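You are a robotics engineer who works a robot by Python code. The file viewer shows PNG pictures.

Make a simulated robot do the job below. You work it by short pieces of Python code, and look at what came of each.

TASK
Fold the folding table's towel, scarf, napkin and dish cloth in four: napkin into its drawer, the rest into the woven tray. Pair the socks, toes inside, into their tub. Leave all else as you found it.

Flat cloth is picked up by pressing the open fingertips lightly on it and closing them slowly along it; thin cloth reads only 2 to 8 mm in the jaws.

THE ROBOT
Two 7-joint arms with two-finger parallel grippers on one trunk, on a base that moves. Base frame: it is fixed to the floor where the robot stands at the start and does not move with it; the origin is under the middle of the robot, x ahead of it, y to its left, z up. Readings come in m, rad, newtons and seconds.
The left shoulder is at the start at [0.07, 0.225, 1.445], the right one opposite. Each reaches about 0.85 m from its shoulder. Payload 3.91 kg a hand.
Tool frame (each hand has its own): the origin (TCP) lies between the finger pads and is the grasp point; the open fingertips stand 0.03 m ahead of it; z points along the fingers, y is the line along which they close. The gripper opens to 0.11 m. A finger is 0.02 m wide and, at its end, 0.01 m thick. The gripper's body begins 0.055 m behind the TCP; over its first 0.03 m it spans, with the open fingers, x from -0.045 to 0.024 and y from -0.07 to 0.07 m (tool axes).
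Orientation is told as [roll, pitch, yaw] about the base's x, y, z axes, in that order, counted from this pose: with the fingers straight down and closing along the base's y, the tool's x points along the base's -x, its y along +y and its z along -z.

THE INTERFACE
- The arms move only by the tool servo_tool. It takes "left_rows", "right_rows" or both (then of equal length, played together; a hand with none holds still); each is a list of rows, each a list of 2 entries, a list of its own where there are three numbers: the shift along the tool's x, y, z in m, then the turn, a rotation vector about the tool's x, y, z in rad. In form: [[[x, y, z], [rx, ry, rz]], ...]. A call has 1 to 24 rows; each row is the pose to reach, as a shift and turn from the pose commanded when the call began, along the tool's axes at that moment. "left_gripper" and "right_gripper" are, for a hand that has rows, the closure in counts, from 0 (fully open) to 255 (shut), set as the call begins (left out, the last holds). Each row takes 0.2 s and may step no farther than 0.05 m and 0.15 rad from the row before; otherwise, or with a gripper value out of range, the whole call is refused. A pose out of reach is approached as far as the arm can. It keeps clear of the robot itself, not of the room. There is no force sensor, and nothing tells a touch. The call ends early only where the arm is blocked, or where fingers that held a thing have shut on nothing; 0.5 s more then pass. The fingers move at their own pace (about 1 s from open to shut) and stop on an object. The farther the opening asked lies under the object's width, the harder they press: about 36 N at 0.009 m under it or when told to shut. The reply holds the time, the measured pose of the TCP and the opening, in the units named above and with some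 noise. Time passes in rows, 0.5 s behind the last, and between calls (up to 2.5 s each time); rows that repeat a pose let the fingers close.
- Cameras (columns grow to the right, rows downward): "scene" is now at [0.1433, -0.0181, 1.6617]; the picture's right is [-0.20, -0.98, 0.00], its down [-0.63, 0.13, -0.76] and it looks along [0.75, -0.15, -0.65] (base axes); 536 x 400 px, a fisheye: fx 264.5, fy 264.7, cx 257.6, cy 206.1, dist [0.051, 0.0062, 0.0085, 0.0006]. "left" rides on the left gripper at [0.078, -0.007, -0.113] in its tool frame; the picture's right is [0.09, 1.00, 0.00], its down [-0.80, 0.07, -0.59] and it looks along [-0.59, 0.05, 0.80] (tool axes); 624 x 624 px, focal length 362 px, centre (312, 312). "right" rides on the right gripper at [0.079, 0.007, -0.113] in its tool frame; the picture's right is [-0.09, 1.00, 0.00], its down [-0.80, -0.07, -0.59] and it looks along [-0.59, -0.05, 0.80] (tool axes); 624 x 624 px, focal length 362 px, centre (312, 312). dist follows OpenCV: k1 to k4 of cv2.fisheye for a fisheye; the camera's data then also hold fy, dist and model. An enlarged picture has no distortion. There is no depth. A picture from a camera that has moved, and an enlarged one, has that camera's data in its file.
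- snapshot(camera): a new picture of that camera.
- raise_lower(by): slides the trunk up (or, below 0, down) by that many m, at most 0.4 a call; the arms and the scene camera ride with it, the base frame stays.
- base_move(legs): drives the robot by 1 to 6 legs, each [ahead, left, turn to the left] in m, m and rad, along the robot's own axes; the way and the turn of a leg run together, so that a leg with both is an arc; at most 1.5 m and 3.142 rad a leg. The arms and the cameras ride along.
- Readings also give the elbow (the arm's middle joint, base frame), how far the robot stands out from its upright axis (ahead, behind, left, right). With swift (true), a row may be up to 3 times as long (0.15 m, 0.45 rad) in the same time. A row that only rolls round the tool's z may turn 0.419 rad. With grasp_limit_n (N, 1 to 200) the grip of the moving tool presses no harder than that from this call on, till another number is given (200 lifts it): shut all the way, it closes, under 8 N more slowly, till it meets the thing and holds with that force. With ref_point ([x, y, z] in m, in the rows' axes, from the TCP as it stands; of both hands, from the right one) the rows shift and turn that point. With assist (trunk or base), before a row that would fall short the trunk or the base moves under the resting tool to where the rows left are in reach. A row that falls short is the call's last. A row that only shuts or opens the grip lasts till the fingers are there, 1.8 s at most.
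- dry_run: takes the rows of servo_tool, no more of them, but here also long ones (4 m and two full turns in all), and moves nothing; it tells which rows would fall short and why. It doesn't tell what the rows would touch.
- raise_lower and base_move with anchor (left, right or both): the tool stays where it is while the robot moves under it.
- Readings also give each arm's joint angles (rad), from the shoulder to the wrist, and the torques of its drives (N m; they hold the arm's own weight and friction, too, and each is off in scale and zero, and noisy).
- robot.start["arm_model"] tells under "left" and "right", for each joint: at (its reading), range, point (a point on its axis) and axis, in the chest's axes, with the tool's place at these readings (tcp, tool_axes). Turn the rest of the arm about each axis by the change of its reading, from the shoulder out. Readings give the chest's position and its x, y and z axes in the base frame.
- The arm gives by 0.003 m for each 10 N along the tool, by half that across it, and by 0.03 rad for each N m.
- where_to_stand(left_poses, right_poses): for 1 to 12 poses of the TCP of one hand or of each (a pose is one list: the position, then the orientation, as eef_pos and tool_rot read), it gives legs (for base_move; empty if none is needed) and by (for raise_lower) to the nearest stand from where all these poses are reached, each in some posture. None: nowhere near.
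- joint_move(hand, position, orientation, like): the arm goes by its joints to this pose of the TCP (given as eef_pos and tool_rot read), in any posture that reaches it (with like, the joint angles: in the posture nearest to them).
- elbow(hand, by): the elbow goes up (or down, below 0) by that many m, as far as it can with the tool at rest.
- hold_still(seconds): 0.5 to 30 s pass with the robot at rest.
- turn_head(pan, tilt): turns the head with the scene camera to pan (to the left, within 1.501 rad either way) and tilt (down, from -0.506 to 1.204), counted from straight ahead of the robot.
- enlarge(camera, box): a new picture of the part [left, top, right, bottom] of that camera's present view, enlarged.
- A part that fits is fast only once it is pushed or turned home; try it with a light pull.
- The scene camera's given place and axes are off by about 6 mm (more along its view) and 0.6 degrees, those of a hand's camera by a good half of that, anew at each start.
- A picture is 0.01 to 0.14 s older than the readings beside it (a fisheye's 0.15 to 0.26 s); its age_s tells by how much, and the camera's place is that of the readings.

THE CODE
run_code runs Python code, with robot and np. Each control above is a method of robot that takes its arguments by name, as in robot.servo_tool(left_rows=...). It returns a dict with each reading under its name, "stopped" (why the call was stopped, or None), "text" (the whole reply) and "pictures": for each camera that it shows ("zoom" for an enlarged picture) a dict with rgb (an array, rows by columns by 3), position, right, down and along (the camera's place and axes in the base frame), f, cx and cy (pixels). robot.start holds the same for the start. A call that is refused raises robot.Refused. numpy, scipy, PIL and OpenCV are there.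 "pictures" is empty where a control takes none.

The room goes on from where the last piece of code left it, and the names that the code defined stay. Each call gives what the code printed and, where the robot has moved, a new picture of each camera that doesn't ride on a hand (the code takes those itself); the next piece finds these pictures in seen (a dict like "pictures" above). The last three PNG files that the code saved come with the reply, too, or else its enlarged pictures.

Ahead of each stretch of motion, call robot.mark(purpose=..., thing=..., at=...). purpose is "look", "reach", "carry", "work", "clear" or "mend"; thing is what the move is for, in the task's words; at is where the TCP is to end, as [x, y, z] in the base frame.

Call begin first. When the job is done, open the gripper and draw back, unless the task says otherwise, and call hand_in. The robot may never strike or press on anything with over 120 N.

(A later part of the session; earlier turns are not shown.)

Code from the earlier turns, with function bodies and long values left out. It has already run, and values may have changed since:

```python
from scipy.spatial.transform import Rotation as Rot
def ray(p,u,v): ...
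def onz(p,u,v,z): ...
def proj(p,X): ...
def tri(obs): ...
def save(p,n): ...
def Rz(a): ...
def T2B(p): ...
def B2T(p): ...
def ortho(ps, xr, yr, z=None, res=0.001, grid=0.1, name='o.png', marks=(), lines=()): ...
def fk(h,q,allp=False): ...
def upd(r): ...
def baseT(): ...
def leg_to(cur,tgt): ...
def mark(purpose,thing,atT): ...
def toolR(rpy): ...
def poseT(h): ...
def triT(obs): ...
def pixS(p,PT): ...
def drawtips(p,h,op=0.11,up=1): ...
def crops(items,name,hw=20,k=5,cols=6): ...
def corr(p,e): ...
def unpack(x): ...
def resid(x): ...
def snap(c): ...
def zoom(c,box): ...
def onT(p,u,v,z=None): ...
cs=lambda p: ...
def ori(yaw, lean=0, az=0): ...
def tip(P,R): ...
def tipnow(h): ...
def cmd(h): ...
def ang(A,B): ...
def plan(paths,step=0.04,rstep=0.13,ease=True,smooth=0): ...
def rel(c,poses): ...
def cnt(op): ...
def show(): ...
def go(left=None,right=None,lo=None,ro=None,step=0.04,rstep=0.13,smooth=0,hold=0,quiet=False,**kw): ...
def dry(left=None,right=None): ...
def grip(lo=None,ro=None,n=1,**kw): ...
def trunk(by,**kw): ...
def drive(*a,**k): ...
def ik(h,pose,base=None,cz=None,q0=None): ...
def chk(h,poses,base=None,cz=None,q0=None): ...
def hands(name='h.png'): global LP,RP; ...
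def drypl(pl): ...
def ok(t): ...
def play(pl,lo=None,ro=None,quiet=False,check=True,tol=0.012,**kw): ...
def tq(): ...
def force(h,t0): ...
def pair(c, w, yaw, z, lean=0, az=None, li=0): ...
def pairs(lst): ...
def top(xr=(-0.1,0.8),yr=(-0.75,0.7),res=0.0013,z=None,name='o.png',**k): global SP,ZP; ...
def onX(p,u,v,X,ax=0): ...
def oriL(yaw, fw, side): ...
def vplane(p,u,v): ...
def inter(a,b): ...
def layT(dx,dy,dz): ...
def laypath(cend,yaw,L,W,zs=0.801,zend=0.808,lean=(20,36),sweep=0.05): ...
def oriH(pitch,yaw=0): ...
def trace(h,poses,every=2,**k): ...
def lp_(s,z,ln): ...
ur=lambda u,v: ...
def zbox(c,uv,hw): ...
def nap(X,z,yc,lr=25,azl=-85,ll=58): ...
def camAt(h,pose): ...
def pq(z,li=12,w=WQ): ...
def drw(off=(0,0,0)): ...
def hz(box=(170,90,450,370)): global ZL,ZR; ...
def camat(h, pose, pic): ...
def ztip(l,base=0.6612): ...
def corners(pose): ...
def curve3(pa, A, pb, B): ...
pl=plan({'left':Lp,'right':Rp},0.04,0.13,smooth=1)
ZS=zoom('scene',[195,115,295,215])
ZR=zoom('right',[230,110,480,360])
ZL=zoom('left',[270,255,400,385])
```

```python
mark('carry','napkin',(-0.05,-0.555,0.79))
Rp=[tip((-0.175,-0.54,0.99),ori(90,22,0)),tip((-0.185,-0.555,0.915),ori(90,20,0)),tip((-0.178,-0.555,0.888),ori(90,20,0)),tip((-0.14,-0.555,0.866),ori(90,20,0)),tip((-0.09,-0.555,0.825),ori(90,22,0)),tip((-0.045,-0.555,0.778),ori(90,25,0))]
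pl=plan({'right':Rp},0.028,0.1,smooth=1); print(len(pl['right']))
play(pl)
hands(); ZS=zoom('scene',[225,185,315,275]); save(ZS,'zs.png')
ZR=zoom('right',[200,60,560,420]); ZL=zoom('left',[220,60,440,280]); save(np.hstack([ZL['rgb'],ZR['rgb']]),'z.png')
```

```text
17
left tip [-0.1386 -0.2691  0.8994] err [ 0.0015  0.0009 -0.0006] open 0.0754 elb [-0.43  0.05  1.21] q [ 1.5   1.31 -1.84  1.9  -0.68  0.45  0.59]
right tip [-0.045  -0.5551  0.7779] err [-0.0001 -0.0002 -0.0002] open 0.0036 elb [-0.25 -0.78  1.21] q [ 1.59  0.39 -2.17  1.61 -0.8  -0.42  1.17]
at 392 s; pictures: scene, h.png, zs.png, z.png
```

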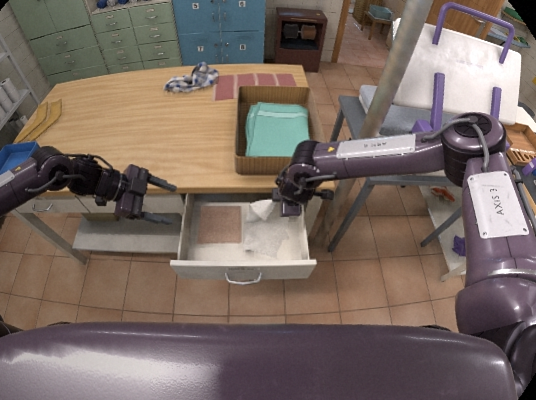

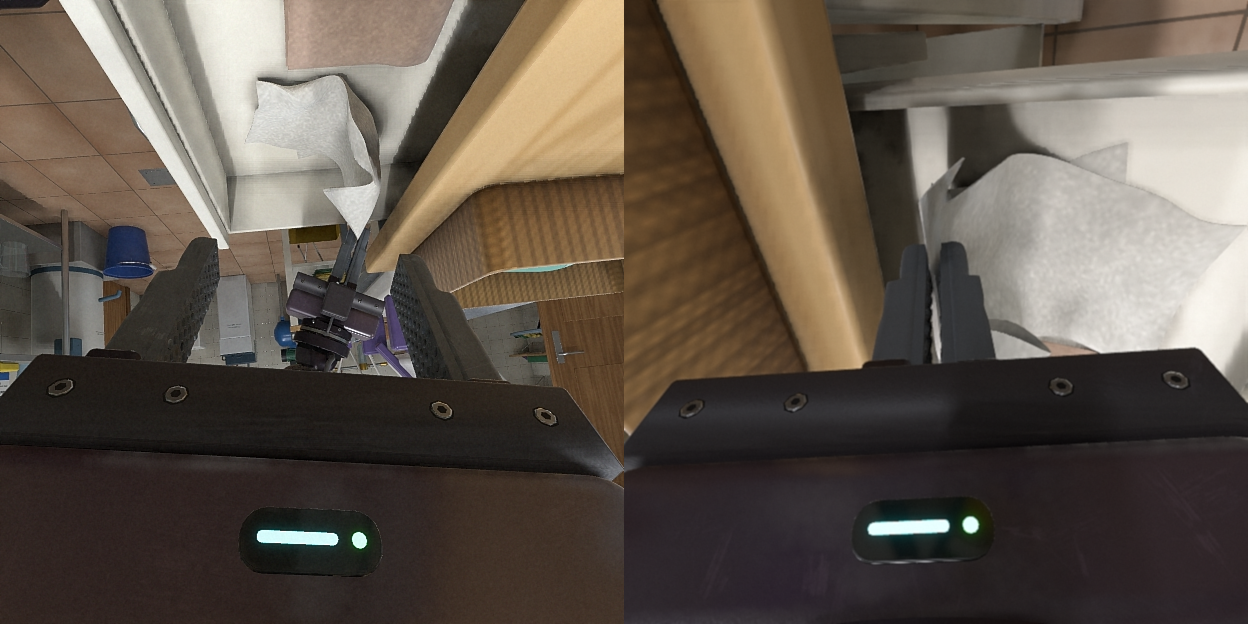

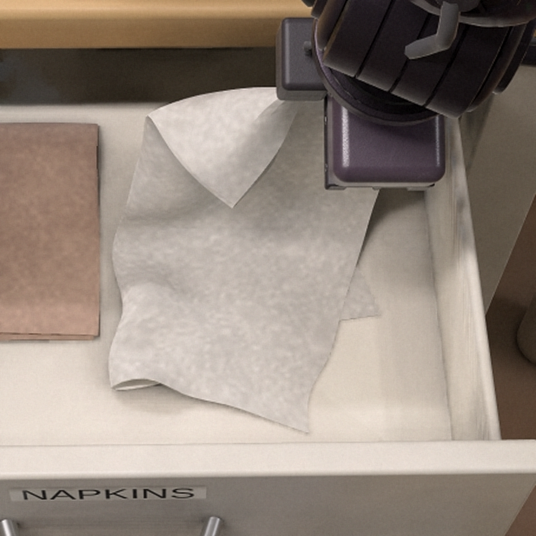

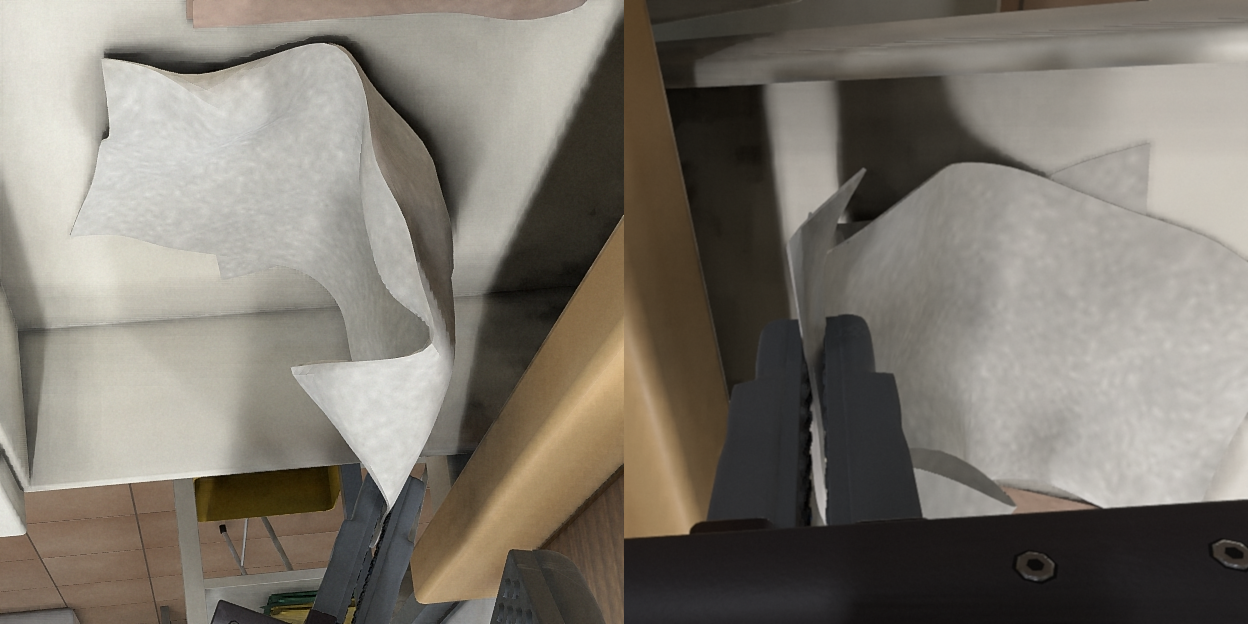

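```python
mark('work','napkin',(-0.122,-0.527,0.70))
Rp=[tip((-0.055,-0.548,0.758),ori(90,22,0)),tip((-0.085,-0.537,0.738),ori(90,17,0)),tip((-0.112,-0.529,0.712),ori(88,11,0))]
pl=plan({'right':Rp},0.02,0.1,smooth=1); play(pl)
hands(); ZS=zoom('scene',[225,185,315,275]); save(ZS,'zs.png')
ZR=zoom('right',[100,40,500,440]); ZL=zoom('left',[220,40,440,260]); save(np.hstack([ZL['rgb'],ZR['rgb']]),'z.png')
```

```text
left tip [-0.1386 -0.2689  0.8993] err [ 0.0015  0.0011 -0.0007] open 0.0754 elb [-0.43  0.05  1.21] q [ 1.5   1.31 -1.84  1.9  -0.68  0.45  0.6 ]
right tip [-0.1121 -0.5288  0.7121] err [-0.0002  0.0003  0.0001] open 0.0036 elb [-0.24 -0.75  1.17] q [ 1.44  0.28 -2.15  1.49 -0.88 -0.26  1.24]
at 394 s; pictures: scene, h.png, zs.png, z.png
```

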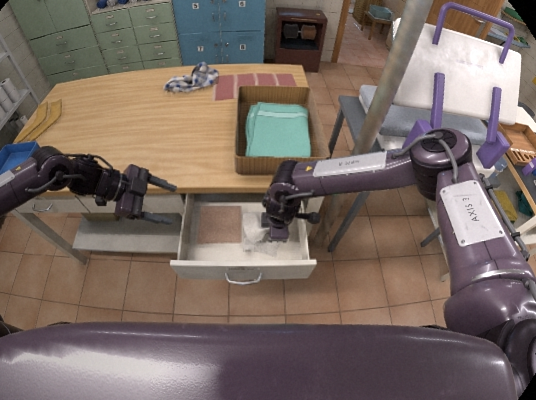

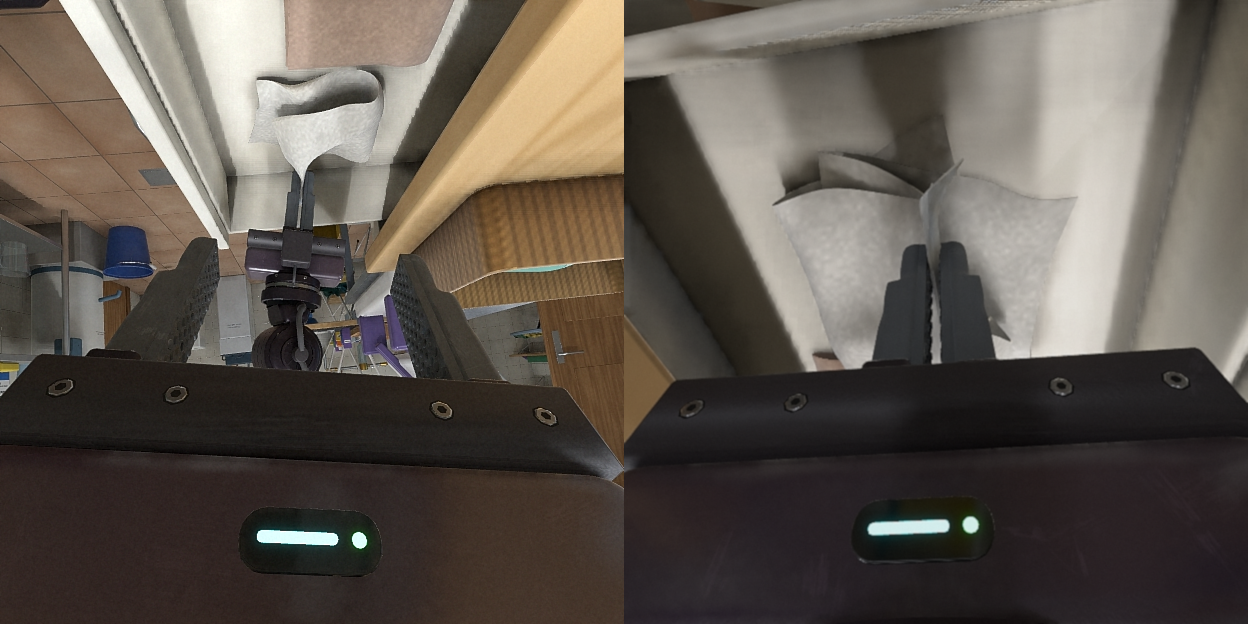

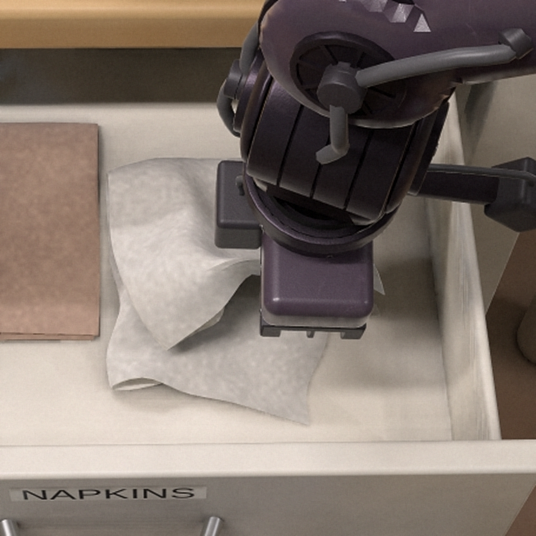

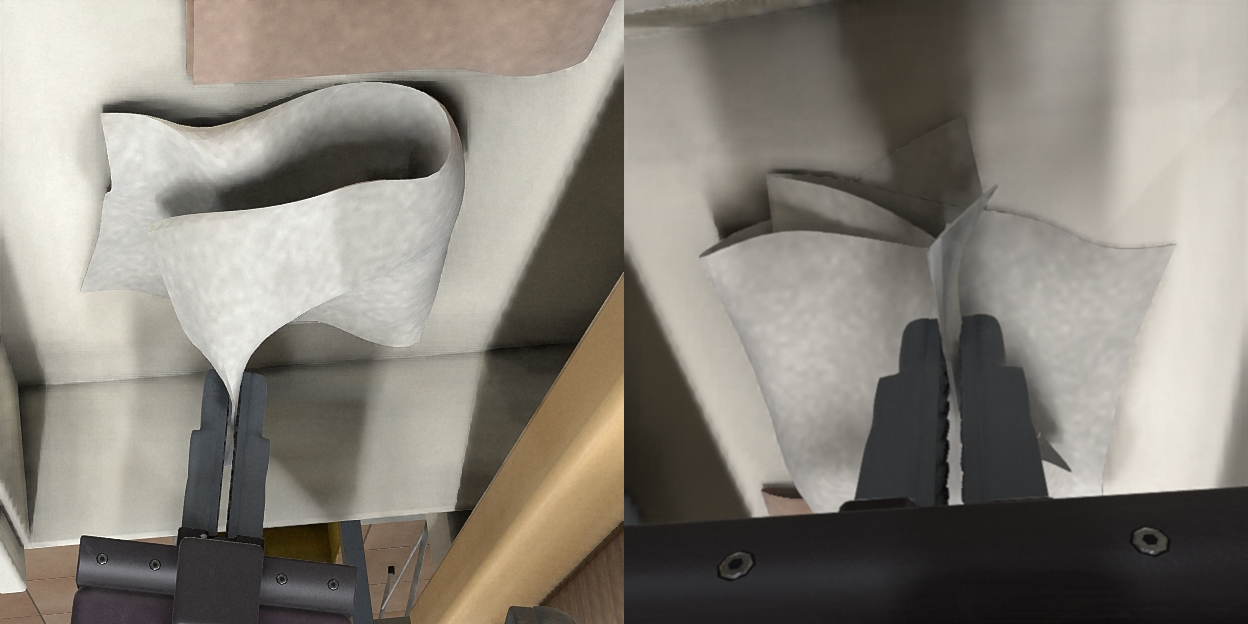

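```python
go(right=[tip((-0.122,-0.53,0.692),ori(86,8,0)),tip((-0.126,-0.531,0.674),ori(85,4,0))],step=0.02,quiet=True)
mark('clear','napkin',(-0.126,-0.531,0.72))
go(right=tip((-0.126,-0.531,0.677),ori(85,3,0)),ro=0.045,hold=2)
hands(); 
ZR=zoom('right',[100,40,500,440]); ZL=zoom('left',[220,20,440,240]); save(np.hstack([ZL['rgb'],ZR['rgb']]),'z.png')
```

```text
left tip [-0.1386 -0.2689  0.8993] err [ 0.0015  0.0011 -0.0007] open 0.0754 elb [-0.43  0.05  1.21] q [ 1.5   1.31 -1.84  1.9  -0.68  0.45  0.6 ]
right tip [-0.1262 -0.5307  0.6771] err [-0.0002  0.0003  0.0001] open 0.0446 elb [-0.25 -0.74  1.15] q [ 1.35  0.23 -2.13  1.32 -0.9  -0.11  1.2 ]
at 396 s; pictures: scene, h.png, z.png
```

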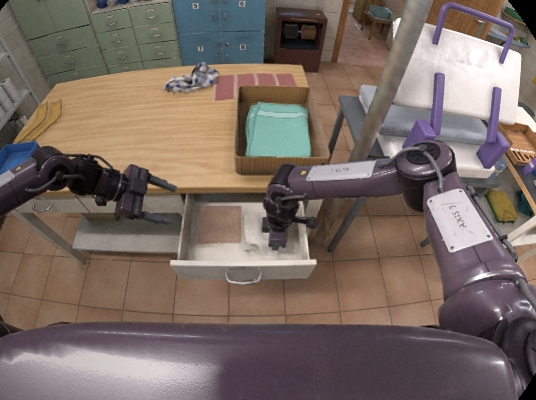

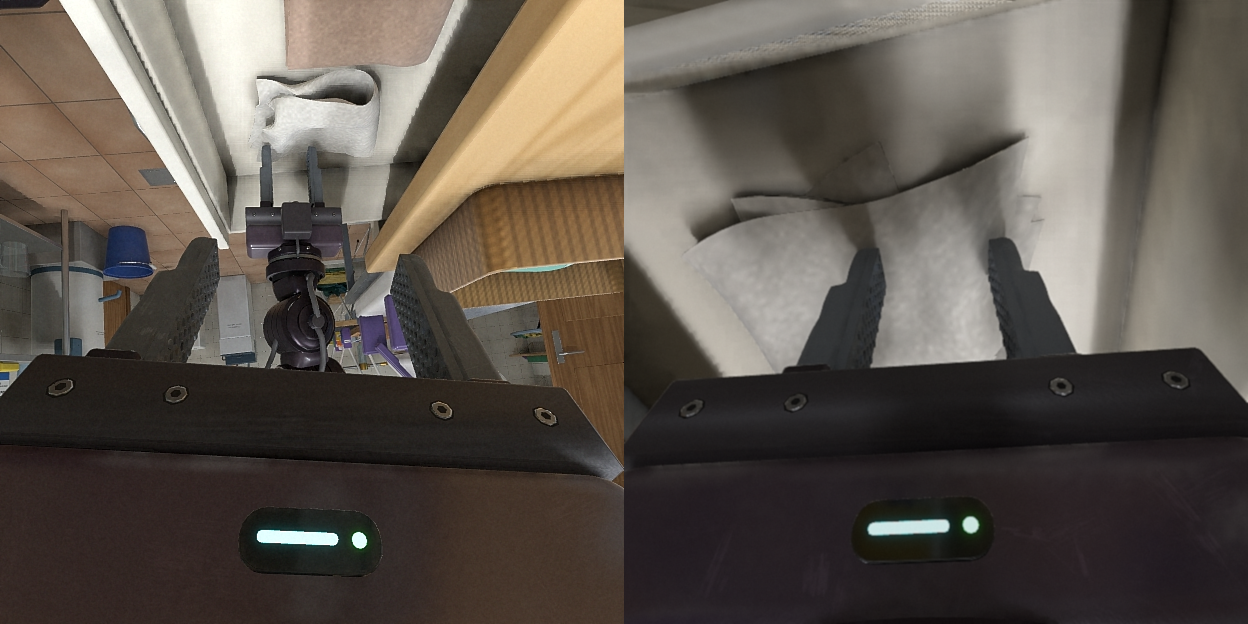

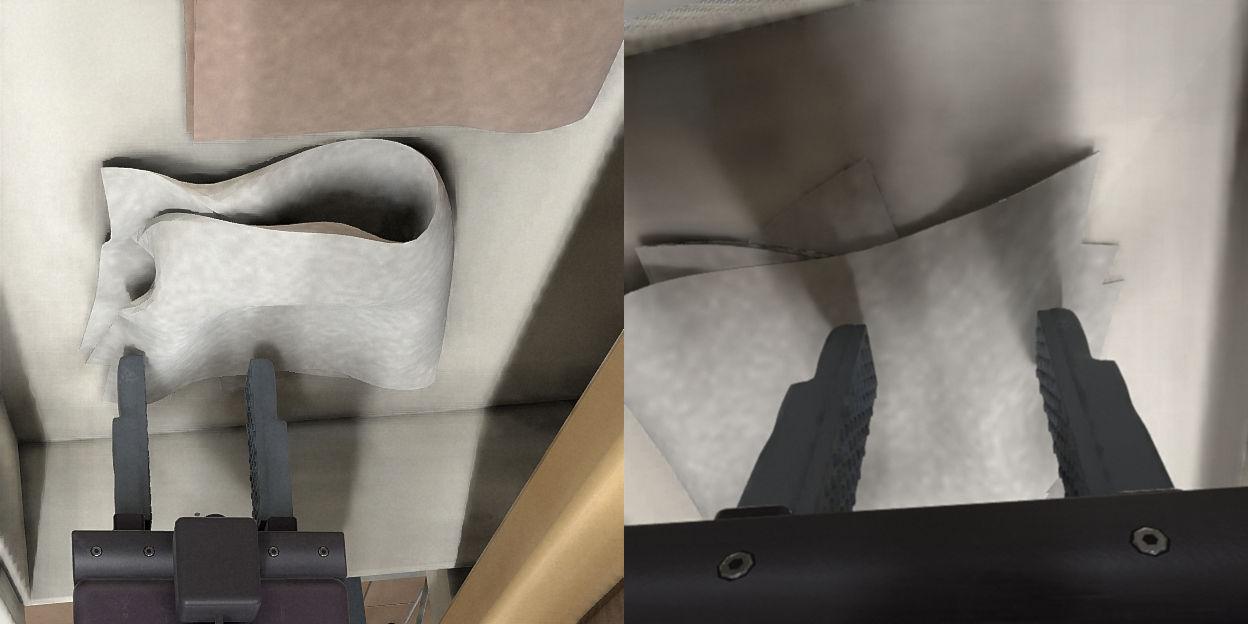

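```python
for nm,(u,v),z in[('L4',(864,158),.66),('L4 hem',(897,238),.66),('L4 side',(760,228),.662),('L1',(1100,152),.665),('L3',(1119,244),.66),('L2',(1124,281),.663),('edge',(900,237),.672),('edge',(1000,200),.668)]:
    print(nm,np.round(onT(ZR,u-624,v,z),3))
Rf=ori(90,4,-90)
mark('work','napkin',(-0.098,-0.582,0.69))
go(right=tip((-0.124,-0.535,0.705),ori(87,0)),step=0.03,quiet=True)
go(right=[tip((-0.11,-0.565,0.71),Rf),tip((-0.097,-0.581,0.69),Rf)],ro=0.0,step=0.025,smooth=1)
hands(); ZR=zoom('right',[150,100,470,420]); save(ZR,'z.png')
```

```text
L4 [-0.11  -0.581  0.66 ]
L4 hem [-0.113 -0.559  0.66 ]
L4 side [-0.077 -0.569  0.662]
L1 [-0.169 -0.574  0.665]
L3 [-0.174 -0.548  0.66 ]
L2 [-0.175 -0.538  0.663]
edge [-0.117 -0.563  0.672]
edge [-0.144 -0.567  0.668]
left tip [-0.1386 -0.269   0.8993] err [ 0.0015  0.0011 -0.0007] open 0.0754 elb [-0.43  0.05  1.21] q [ 1.5   1.31 -1.84  1.9  -0.68  0.45  0.59]
right tip [-0.0967 -0.5814  0.6896] err [ 0.0004 -0.0003 -0.0004] open 0.0235 elb [-0.24 -0.74  1.16] q [ 1.41  0.23 -2.19  1.2  -0.96  0.03  1.04]
at 398 s; pictures: scene, h.png, z.png
```

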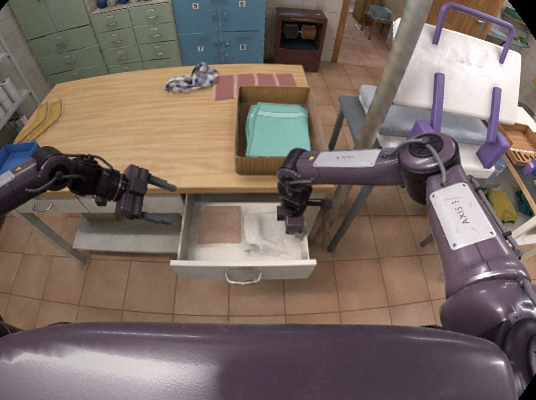

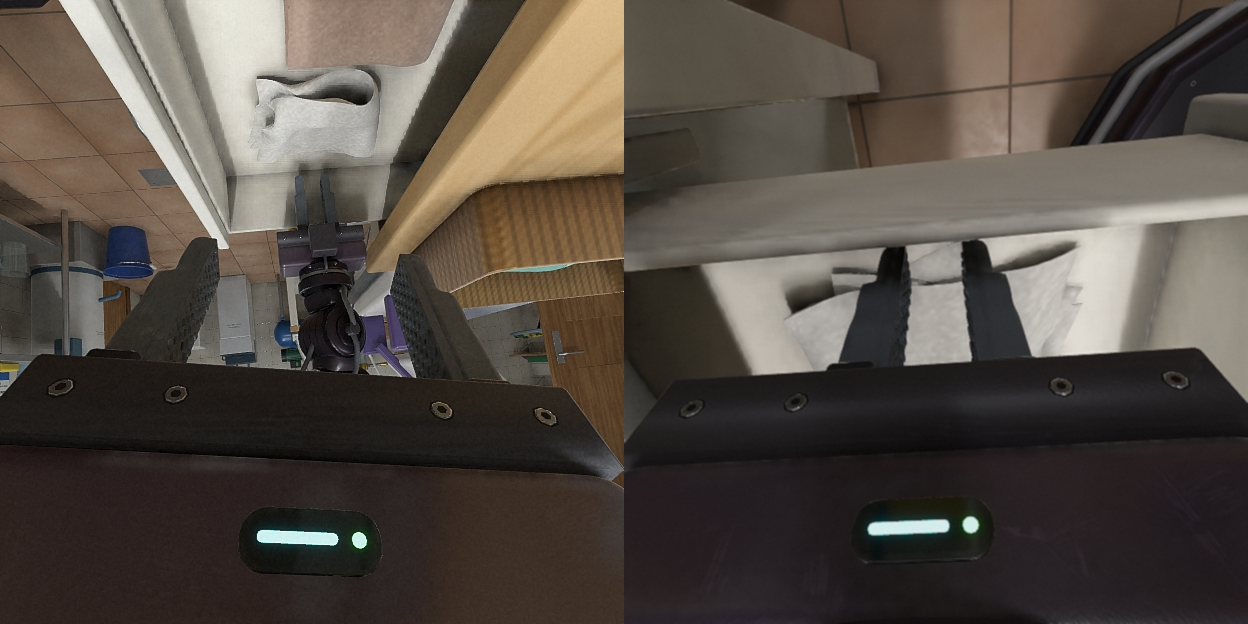

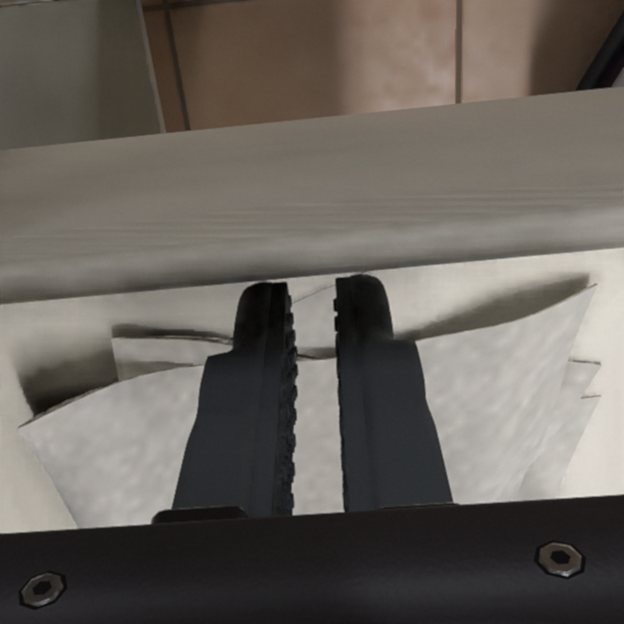

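```python
mark('work','napkin',(-0.146,-0.582,0.69))
go(right=[tip((-0.099,-0.579,0.675),Rf),tip((-0.099,-0.579,0.6606),Rf)],step=0.015,hold=1)
go(right=[tip((-0.146,-0.582,0.6606),Rf)],step=0.012,quiet=True)
mark('clear','napkin',(-0.12,-0.57,0.83))
go(right=[tip((-0.144,-0.584,0.69),Rf),tip((-0.125,-0.565,0.76),ori(90,0)),tip((-0.125,-0.565,0.80),ori(90,0))],step=0.035,smooth=1)
hands(); ZS=zoom('scene',[225,185,315,275]); save(ZS,'zs.png')
ZR=zoom('right',[180,60,460,340]); ZL=zoom('left',[220,20,420,220]); save(np.hstack([ZL['rgb'],ZR['rgb']]),'z.png')
```

```text
left tip [-0.1388 -0.2688  0.8995] err [ 0.0013  0.0012 -0.0005] open 0.0754 elb [-0.43  0.05  1.21] q [ 1.5   1.31 -1.84  1.9  -0.68  0.45  0.59]
right tip [-0.099  -0.5786  0.6617] err [0.     0.0006 0.0011] open 0.0 elb [-0.25 -0.73  1.14] q [ 1.34  0.19 -2.2   1.12 -0.93  0.02  1.02]
left tip [-0.1388 -0.2688  0.8994] err [ 0.0013  0.0012 -0.0006] open 0.0754 elb [-0.43  0.05  1.21] q [ 1.5   1.31 -1.84  1.9  -0.69  0.45  0.6 ]
right tip [-0.1254 -0.5653  0.8005] err [-0.0004 -0.0002  0.0005] open 0.0 elb [-0.25 -0.79  1.22] q [ 1.59  0.44 -2.01  1.6  -1.14  0.    1.16]
at 402 s; pictures: scene, h.png, zs.png, z.png
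```

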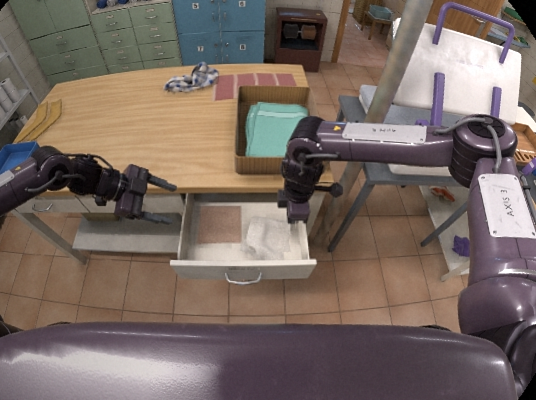

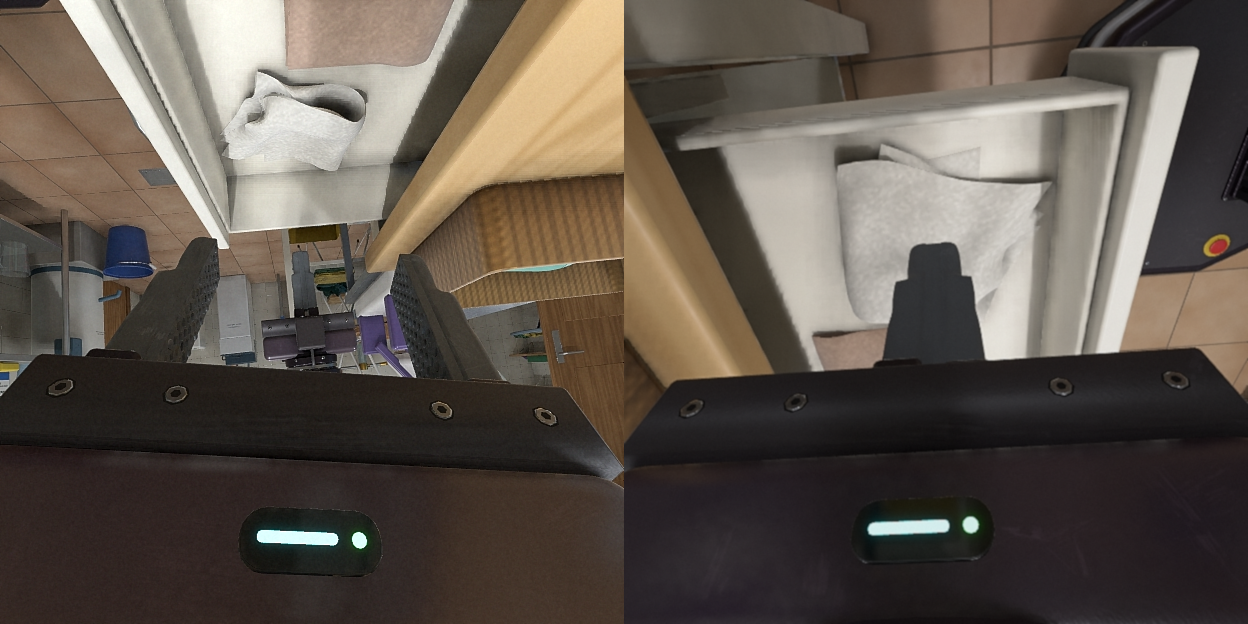

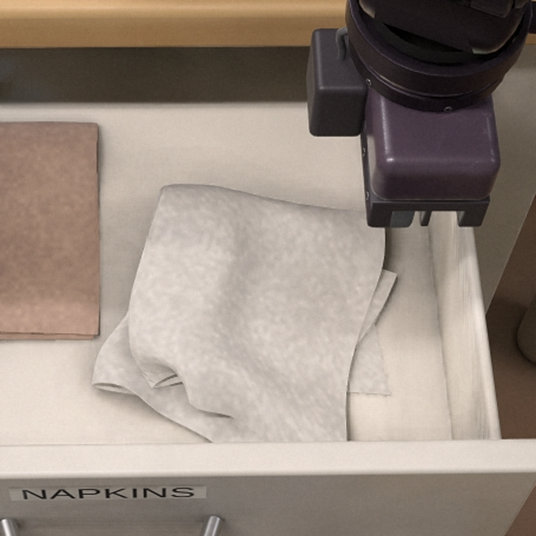

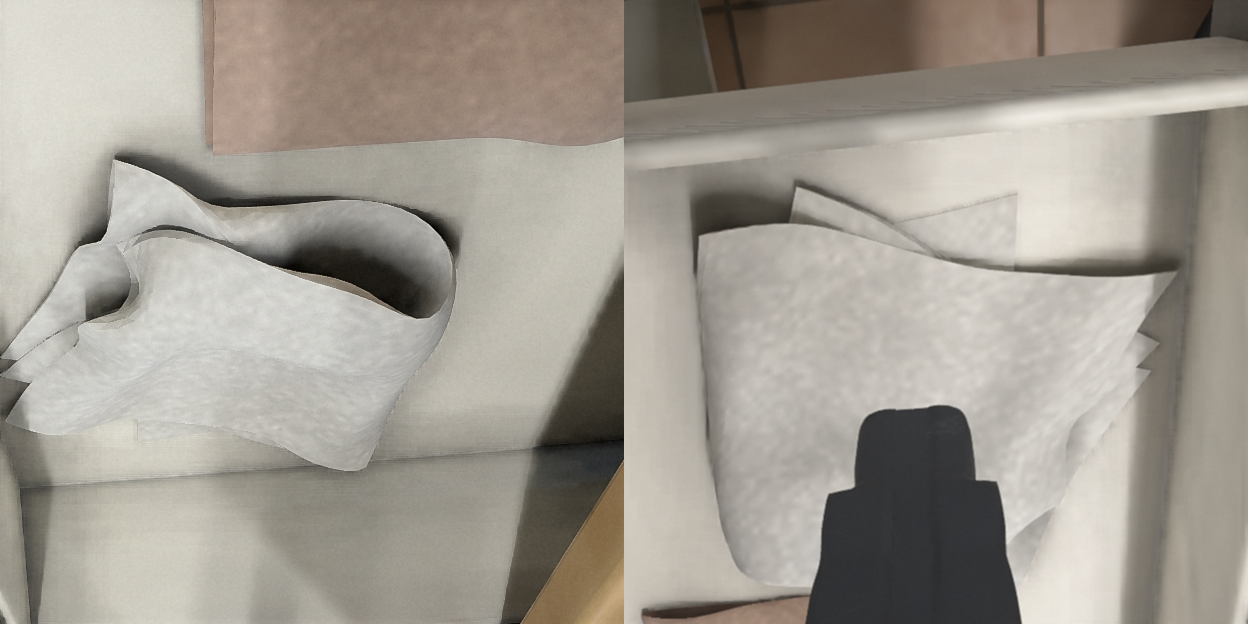

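```python
ZL=zoom('left',[200,30,400,230])
save(np.hstack([ZL['rgb'],ZR['rgb']]),'z.png')
for nm,(u,v),z in[('L4',(1016,193),.66),('L1',(1178,270),.667),('L3',(1160,343),.661),('L2',(1150,370),.664)]:
    print(nm,np.round(onT(ZR,u-624,v,z),3))
ZL0=zoom('left',[220,20,420,220])
print('outer crease R',triT([(ZR,699-624,237),(ZS,385,215)]),triT([(ZR,699-624,237),(ZL0,364,468)]))
print('inner crease R',triT([(ZR,796-624,185),(ZS,397,274)]))
print('lower tube end',triT([(ZL0,115,160),(ZS,92,384)]))
print('upper tube end',triT([(ZL0,118,248),(ZS,152,388)]))
print('loop top',triT([(ZL0,425,318),(ZS,161,187)]))
```

```text
L4 [-0.158 -0.581  0.66 ]
L1 [-0.211 -0.554  0.667]
L3 [-0.208 -0.527  0.661]
L2 [-0.205 -0.518  0.664]
outer crease R (array([-0.0601, -0.5837,  0.6818]), array([0.0024, 0.0024])) (array([-0.0581, -0.5819,  0.6801]), array([0.0005, 0.0005]))
inner crease R (array([-0.0881, -0.5913,  0.6621]), array([0.001, 0.001]))
lower tube end (array([-0.1537, -0.4239,  0.6614]), array([0., 0.]))
upper tube end (array([-0.1567, -0.4561,  0.6648]), array([0.0008, 0.0008]))
loop top (array([-0.0539, -0.4604,  0.6957]), array([0.0013, 0.0013]))
at 402 s; pictures: z.png
```

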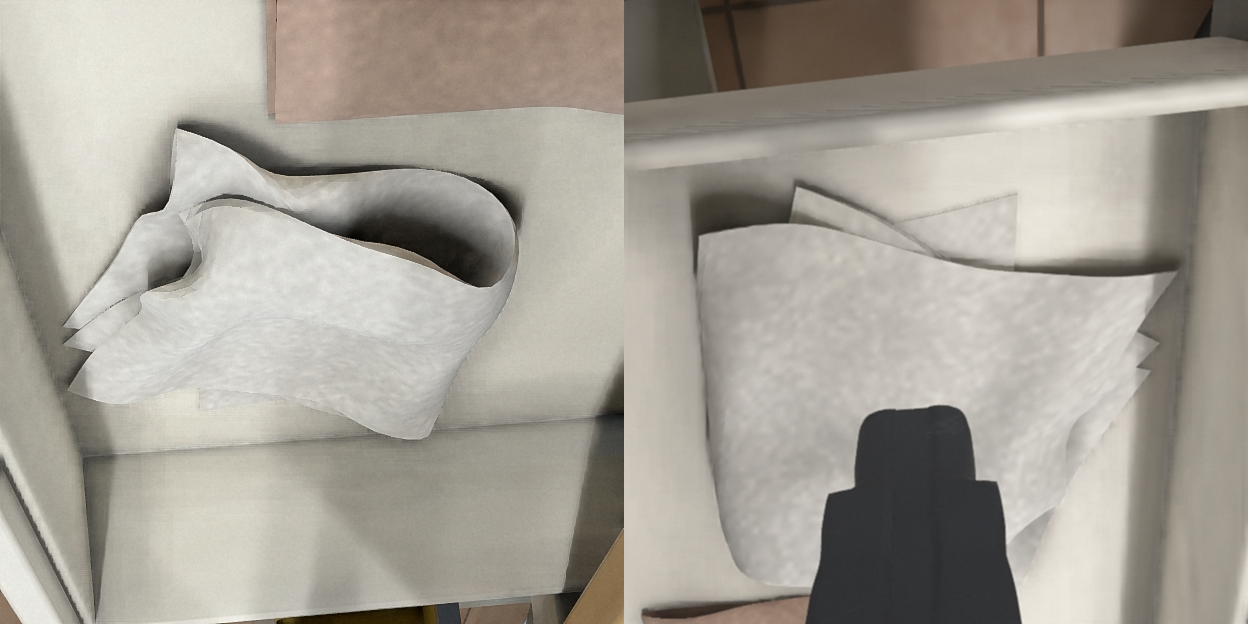

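```python
A=np.array([-0.149,-0.572]);B=np.array([-0.188,-0.514]); dv=(A-B)/np.linalg.norm(A-B); az=np.degrees(np.arctan2(dv[1],dv[0])); o0=np.linalg.norm(A-B)-0.01
yaw=az+90; cam_az=yaw+180; e=np.array([np.cos(np.radians(cam_az)),np.sin(np.radians(cam_az))])
Rs=ori(yaw,20,cam_az)
Rs=Rot.from_rotvec(np.radians(0.8)*np.cross([*(-dv),0],[0,0,1])).as_matrix()@Rs
cc=(A+B)/2+e*0.0094
P=tip((*cc,0.6634),Rs); C=corners(P); print(az,o0,cc); print(np.round(C,3)); print('cam',P[0]+Rs@[0.079,0,-0.113])
print('tips',[np.round(P[0]+Rs@[x,s*(o0/2+0.005),0.03],4) for s in(1,-1) for x in(-0.01,)])
pl=plan({'right':[tip((-0.16,-0.55,0.75),ori(55,12,cam_az)),tip((*(cc-e*0.008),0.69),Rs)]},0.03,0.13,smooth=1); print(len(pl['right']),drypl(pl))
for p in pl['right']:
    C=corners(p); print(np.round([C[:,0].min(),C[:,0].max(),C[:,1].min(),C[:,2].min()],3),end=' ')
```

```text
-56.08256946302963 0.059892775020026164 [-0.1763 -0.5482]
[[-0.156 -0.451  0.729]
 [-0.209 -0.488  0.752]
 [-0.147 -0.446  0.757]
 [-0.201 -0.482  0.781]
 [-0.078 -0.567  0.727]
 [-0.131 -0.604  0.75 ]
 [-0.069 -0.562  0.755]
 [-0.122 -0.598  0.779]]
cam [-0.1961 -0.5642  0.8248]
tips [array([-0.188 , -0.514 ,  0.6605]), array([-0.149 , -0.572 ,  0.6595])]
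9 every row is in reach
[-0.199 -0.055 -0.59   0.877] [-0.205 -0.053 -0.593  0.865] [-0.209 -0.053 -0.596  0.851] [-0.213 -0.054 -0.598  0.838] [-0.214 -0.056 -0.6    0.824] [-0.214 -0.058 -0.6    0.806] [-0.21  -0.059 -0.6    0.786] [-0.205 -0.061 -0.6    0.767] [-0.203 -0.062 -0.599  0.753]
at 402 s; pictures: scene
```

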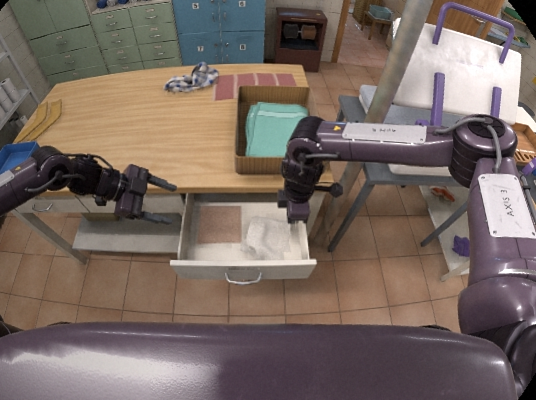

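```python
mark('work','napkin',(*cc,0.69))
play(pl,ro=o0,quiet=True)
go(right=[tip((*(cc-e*0.002),0.673),Rs),P],step=0.015)
Z1=zoom('right',[130,80,490,440])
grip(ro=0.018,grasp_limit_n=7.8)
Z2=zoom('right',[130,80,490,440]); save(np.hstack([Z1['rgb'],Z2['rgb']]),'z.png')
```

```text
left tip [-0.1389 -0.2687  0.8996] err [ 0.0011  0.0013 -0.0004] open 0.0754 elb [-0.43  0.05  1.21] q [ 1.5   1.31 -1.84  1.9  -0.68  0.45  0.6 ]
right tip [-0.1757 -0.5475  0.6648] err [0.0007 0.0007 0.0014] open 0.0598 elb [-0.25 -0.67  1.11] q [ 1.25 -0.   -2.14  0.91 -1.24  0.22  1.95]
left tip [-0.1388 -0.2689  0.8995] err [ 0.0012  0.0011 -0.0005] open 0.0754 elb [-0.43  0.05  1.21] q [ 1.5   1.31 -1.84  1.89 -0.68  0.45  0.6 ]
right tip [-0.176  -0.5467  0.6651] err [0.0003 0.0014 0.0017] open 0.0161 elb [-0.25 -0.67  1.11] q [ 1.25  0.   -2.13  0.92 -1.24  0.21  1.96]
at 409 s; pictures: scene, z.png
```

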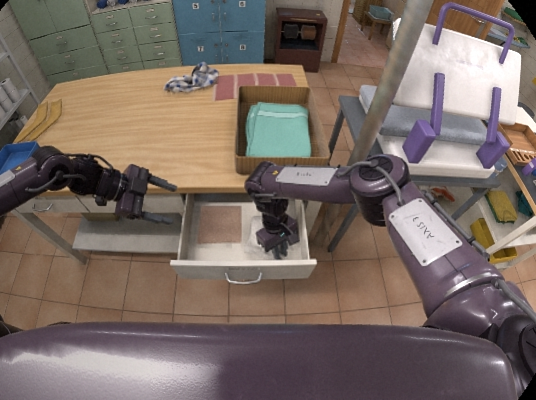

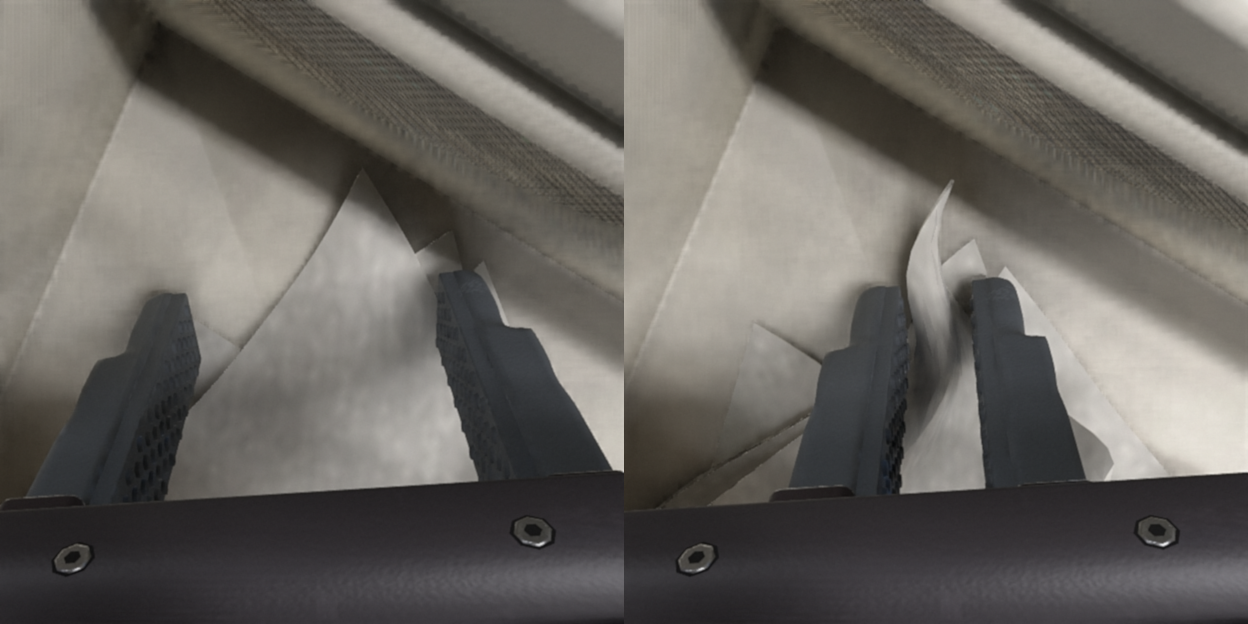

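```python
go(right=tip((*(cc-e*0.008),0.69),Rs),step=0.02,quiet=True)
grip(ro=0.06,grasp_limit_n=25)
Z2=zoom('right',[130,60,490,420]); ZL=zoom('left',[200,30,400,230]); save(np.hstack([ZL['rgb'],Z2['rgb']]),'z.png')
```

```text
left tip [-0.1386 -0.2689  0.8994] err [ 0.0015  0.0011 -0.0006] open 0.0754 elb [-0.43  0.05  1.21] q [ 1.5   1.31 -1.84  1.9  -0.68  0.45  0.6 ]
right tip [-0.1692 -0.5435  0.6904] err [0.0006 0.0004 0.0003] open 0.06 elb [-0.25 -0.67  1.13] q [ 1.3   0.01 -2.1   0.96 -1.29  0.22  1.96]
at 411 s; pictures: scene, z.png
```

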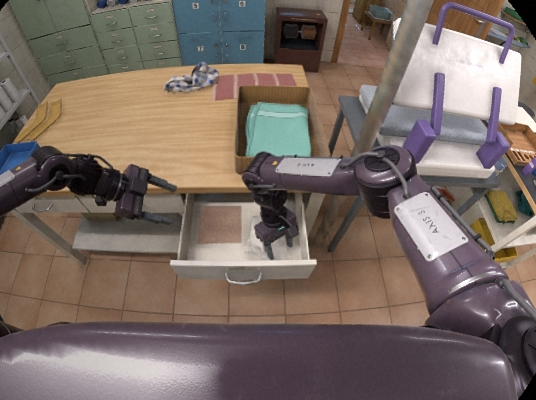

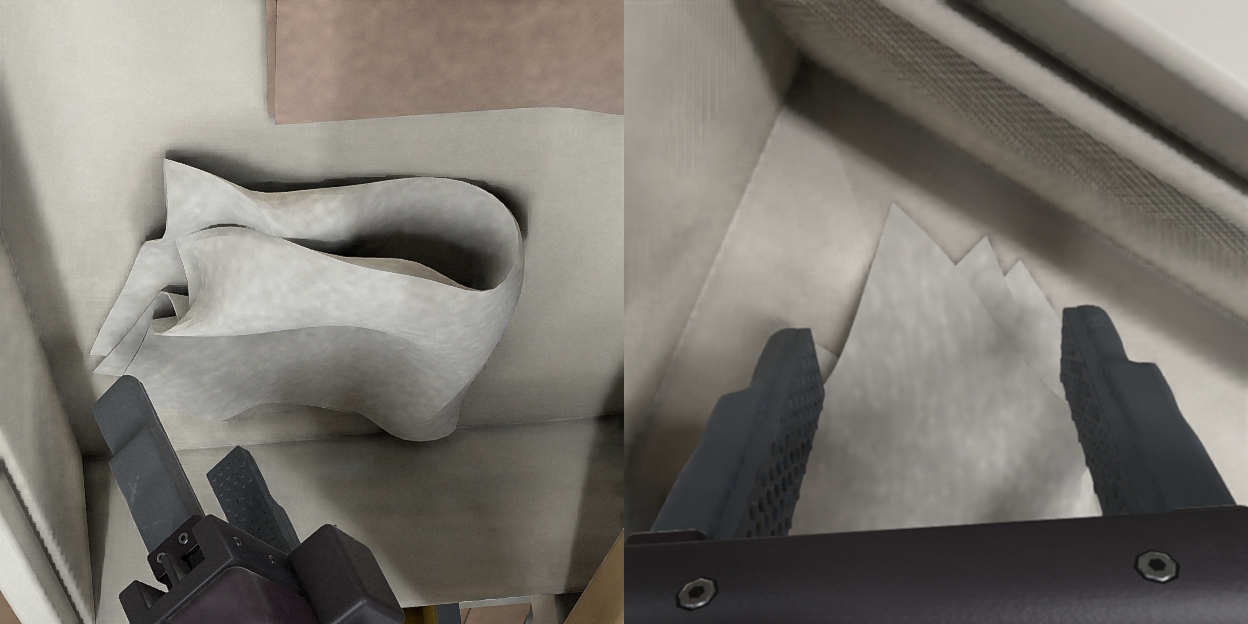

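```python
for nm,(u,v),z in[('L1',(893,202),.665),('L3',(988,236),.661),('L2',(1021,260),.664),('L4 hem at edge',(838,357),.66),('L4 hem',(815,345),.66)]:
    print(nm,np.round(onT(Z2,u-624,v,z),3))
ZS=zoom('scene',[235,205,315,270]); save(ZS,'zs.png')
Z3=zoom('left',[245,130,325,190]); save(Z3,'z.png')
```

```text
L1 [-0.195 -0.574  0.665]
L3 [-0.201 -0.546  0.661]
L2 [-0.2   -0.534  0.664]
L4 hem at edge [-0.148 -0.568  0.66 ]
L4 hem [-0.148 -0.576  0.66 ]
at 411 s; pictures: zs.png, z.png
```

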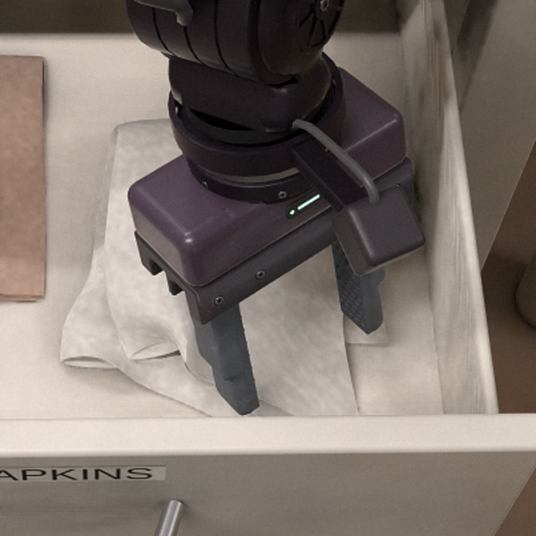

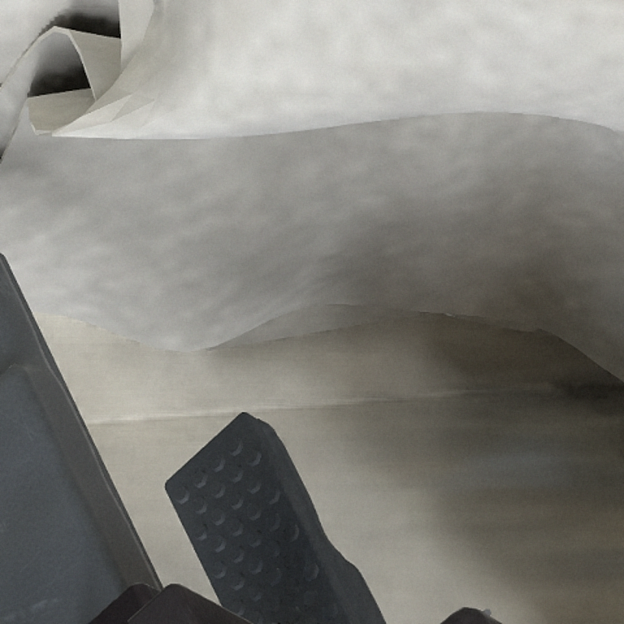

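```python
A=np.array([-0.140,-0.580]);B=np.array([-0.184,-0.527]); dv=(A-B)/np.linalg.norm(A-B); az=np.degrees(np.arctan2(dv[1],dv[0])); o0=np.linalg.norm(A-B)-0.01
yaw=az+90; cam_az=yaw+180; e=np.array([np.cos(np.radians(cam_az)),np.sin(np.radians(cam_az))])
Rs=ori(yaw,25,cam_az)
Rs=Rot.from_rotvec(np.radians(-0.3)*np.cross([*(-dv),0],[0,0,1])).as_matrix()@Rs
cc=(A+B)/2+e*0.009
P=tip((*cc,0.6630),Rs); C=corners(P); print(az,o0,cc); print(np.round(C[[1,5]],3))
mark('work','napkin',(*cc,0.69))
go(right=[tip((*(cc-e*0.004),0.677),Rs),P],ro=o0,step=0.015)
p,r=poseT('right'); print('tips',[np.round(p+r@[-0.01,s*(o0/2+0.005),0.03],4) for s in(1,-1)])
Z1=zoom('right',[130,80,490,440])
grip(ro=o0-0.014,grasp_limit_n=25)
Z2=zoom('right',[130,80,490,440]); save(np.hstack([Z1['rgb'],Z2['rgb']]),'z.png')
```

```text
-50.300926516525664 0.05888396039717803 [-0.1689 -0.5592]
[[-0.203 -0.496  0.75 ]
 [-0.114 -0.604  0.751]]
left tip [-0.1391 -0.2692  0.8999] err [ 0.0009  0.0008 -0.0001] open 0.0754 elb [-0.43  0.05  1.21] q [ 1.5   1.31 -1.84  1.9  -0.68  0.45  0.6 ]
right tip [-0.1677 -0.5581  0.6659] err [0.0013 0.001  0.0029] open 0.0598 elb [-0.26 -0.63  1.1 ] q [ 1.21 -0.14 -2.24  0.67 -1.33  0.31  1.77]
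tips [array([-0.1827, -0.5258,  0.6616]), array([-0.1388, -0.5789,  0.6617])]
left tip [-0.139  -0.2686  0.8994] err [ 0.001   0.0015 -0.0006] open 0.0754 elb [-0.43  0.05  1.21] q [ 1.5   1.31 -1.84  1.89 -0.68  0.45  0.6 ]
right tip [-0.1686 -0.5571  0.6658] err [0.0005 0.002  0.0027] open 0.0437 elb [-0.26 -0.62  1.1 ] q [ 1.2  -0.15 -2.24  0.65 -1.34  0.33  1.76]
at 413 s; pictures: scene, z.png
```

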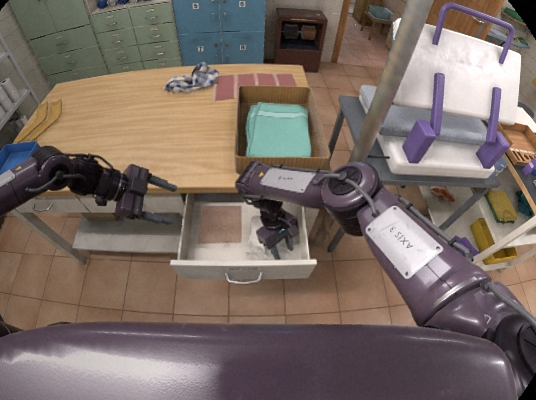

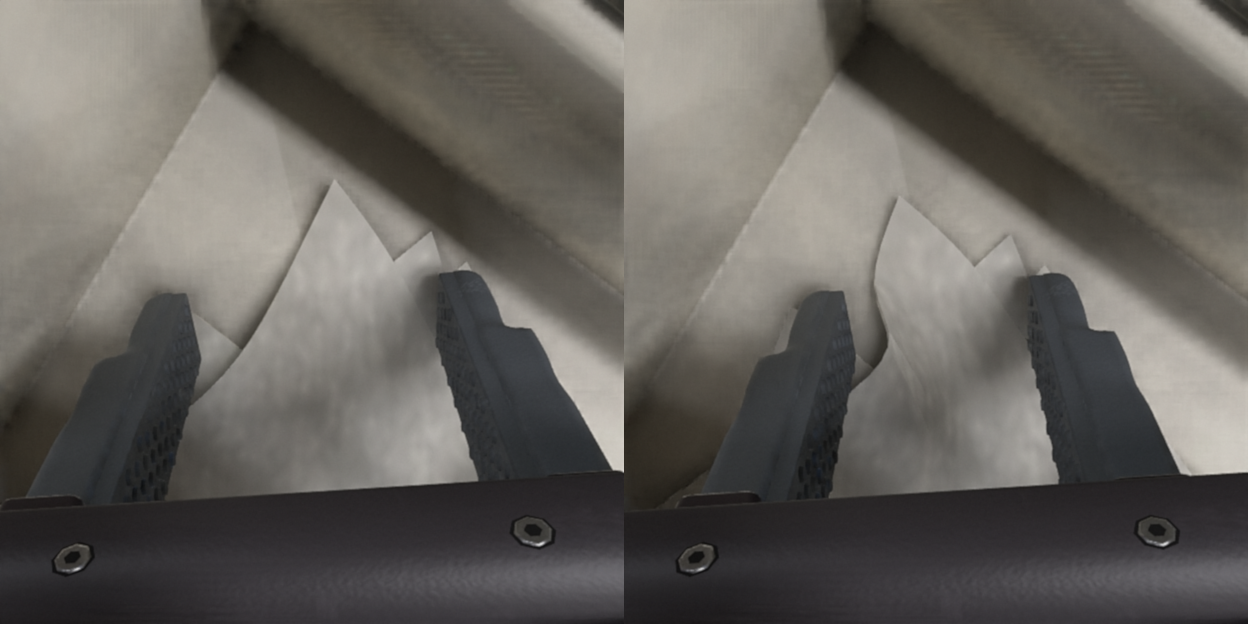

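```python
cc2=cc+dv*0.006
go(right=tip((*cc2,0.6635),Rs),ro=0.059,hold=1,quiet=True)
Rs2=Rot.from_rotvec(np.radians(-1.4)*np.cross([*(-dv),0],[0,0,1])).as_matrix()@Rs
go(right=tip((*cc2,0.6625),Rs2),hold=1,quiet=True)
p,r=poseT('right'); print('tips',[np.round(p+r@[-0.01,s*(0.059/2+0.005),0.03],4) for s in(1,-1)])
Z1=zoom('right',[130,80,490,440])
grip(ro=0.045)
Z2=zoom('right',[130,80,490,440]); save(np.hstack([Z1['rgb'],Z2['rgb']]),'z.png')
```

```text
tips [array([-0.1784, -0.5313,  0.6614]), array([-0.1344, -0.5845,  0.6629])]
left tip [-0.1392 -0.2687  0.8996] err [ 0.0009  0.0014 -0.0004] open 0.0754 elb [-0.43  0.05  1.21] q [ 1.5   1.31 -1.84  1.89 -0.68  0.45  0.6 ]
right tip [-0.1651 -0.5614  0.6662] err [0.0002 0.0023 0.0037] open 0.0449 elb [-0.26 -0.62  1.1 ] q [ 1.21 -0.15 -2.24  0.66 -1.34  0.31  1.77]
at 416 s; pictures: scene, z.png
```

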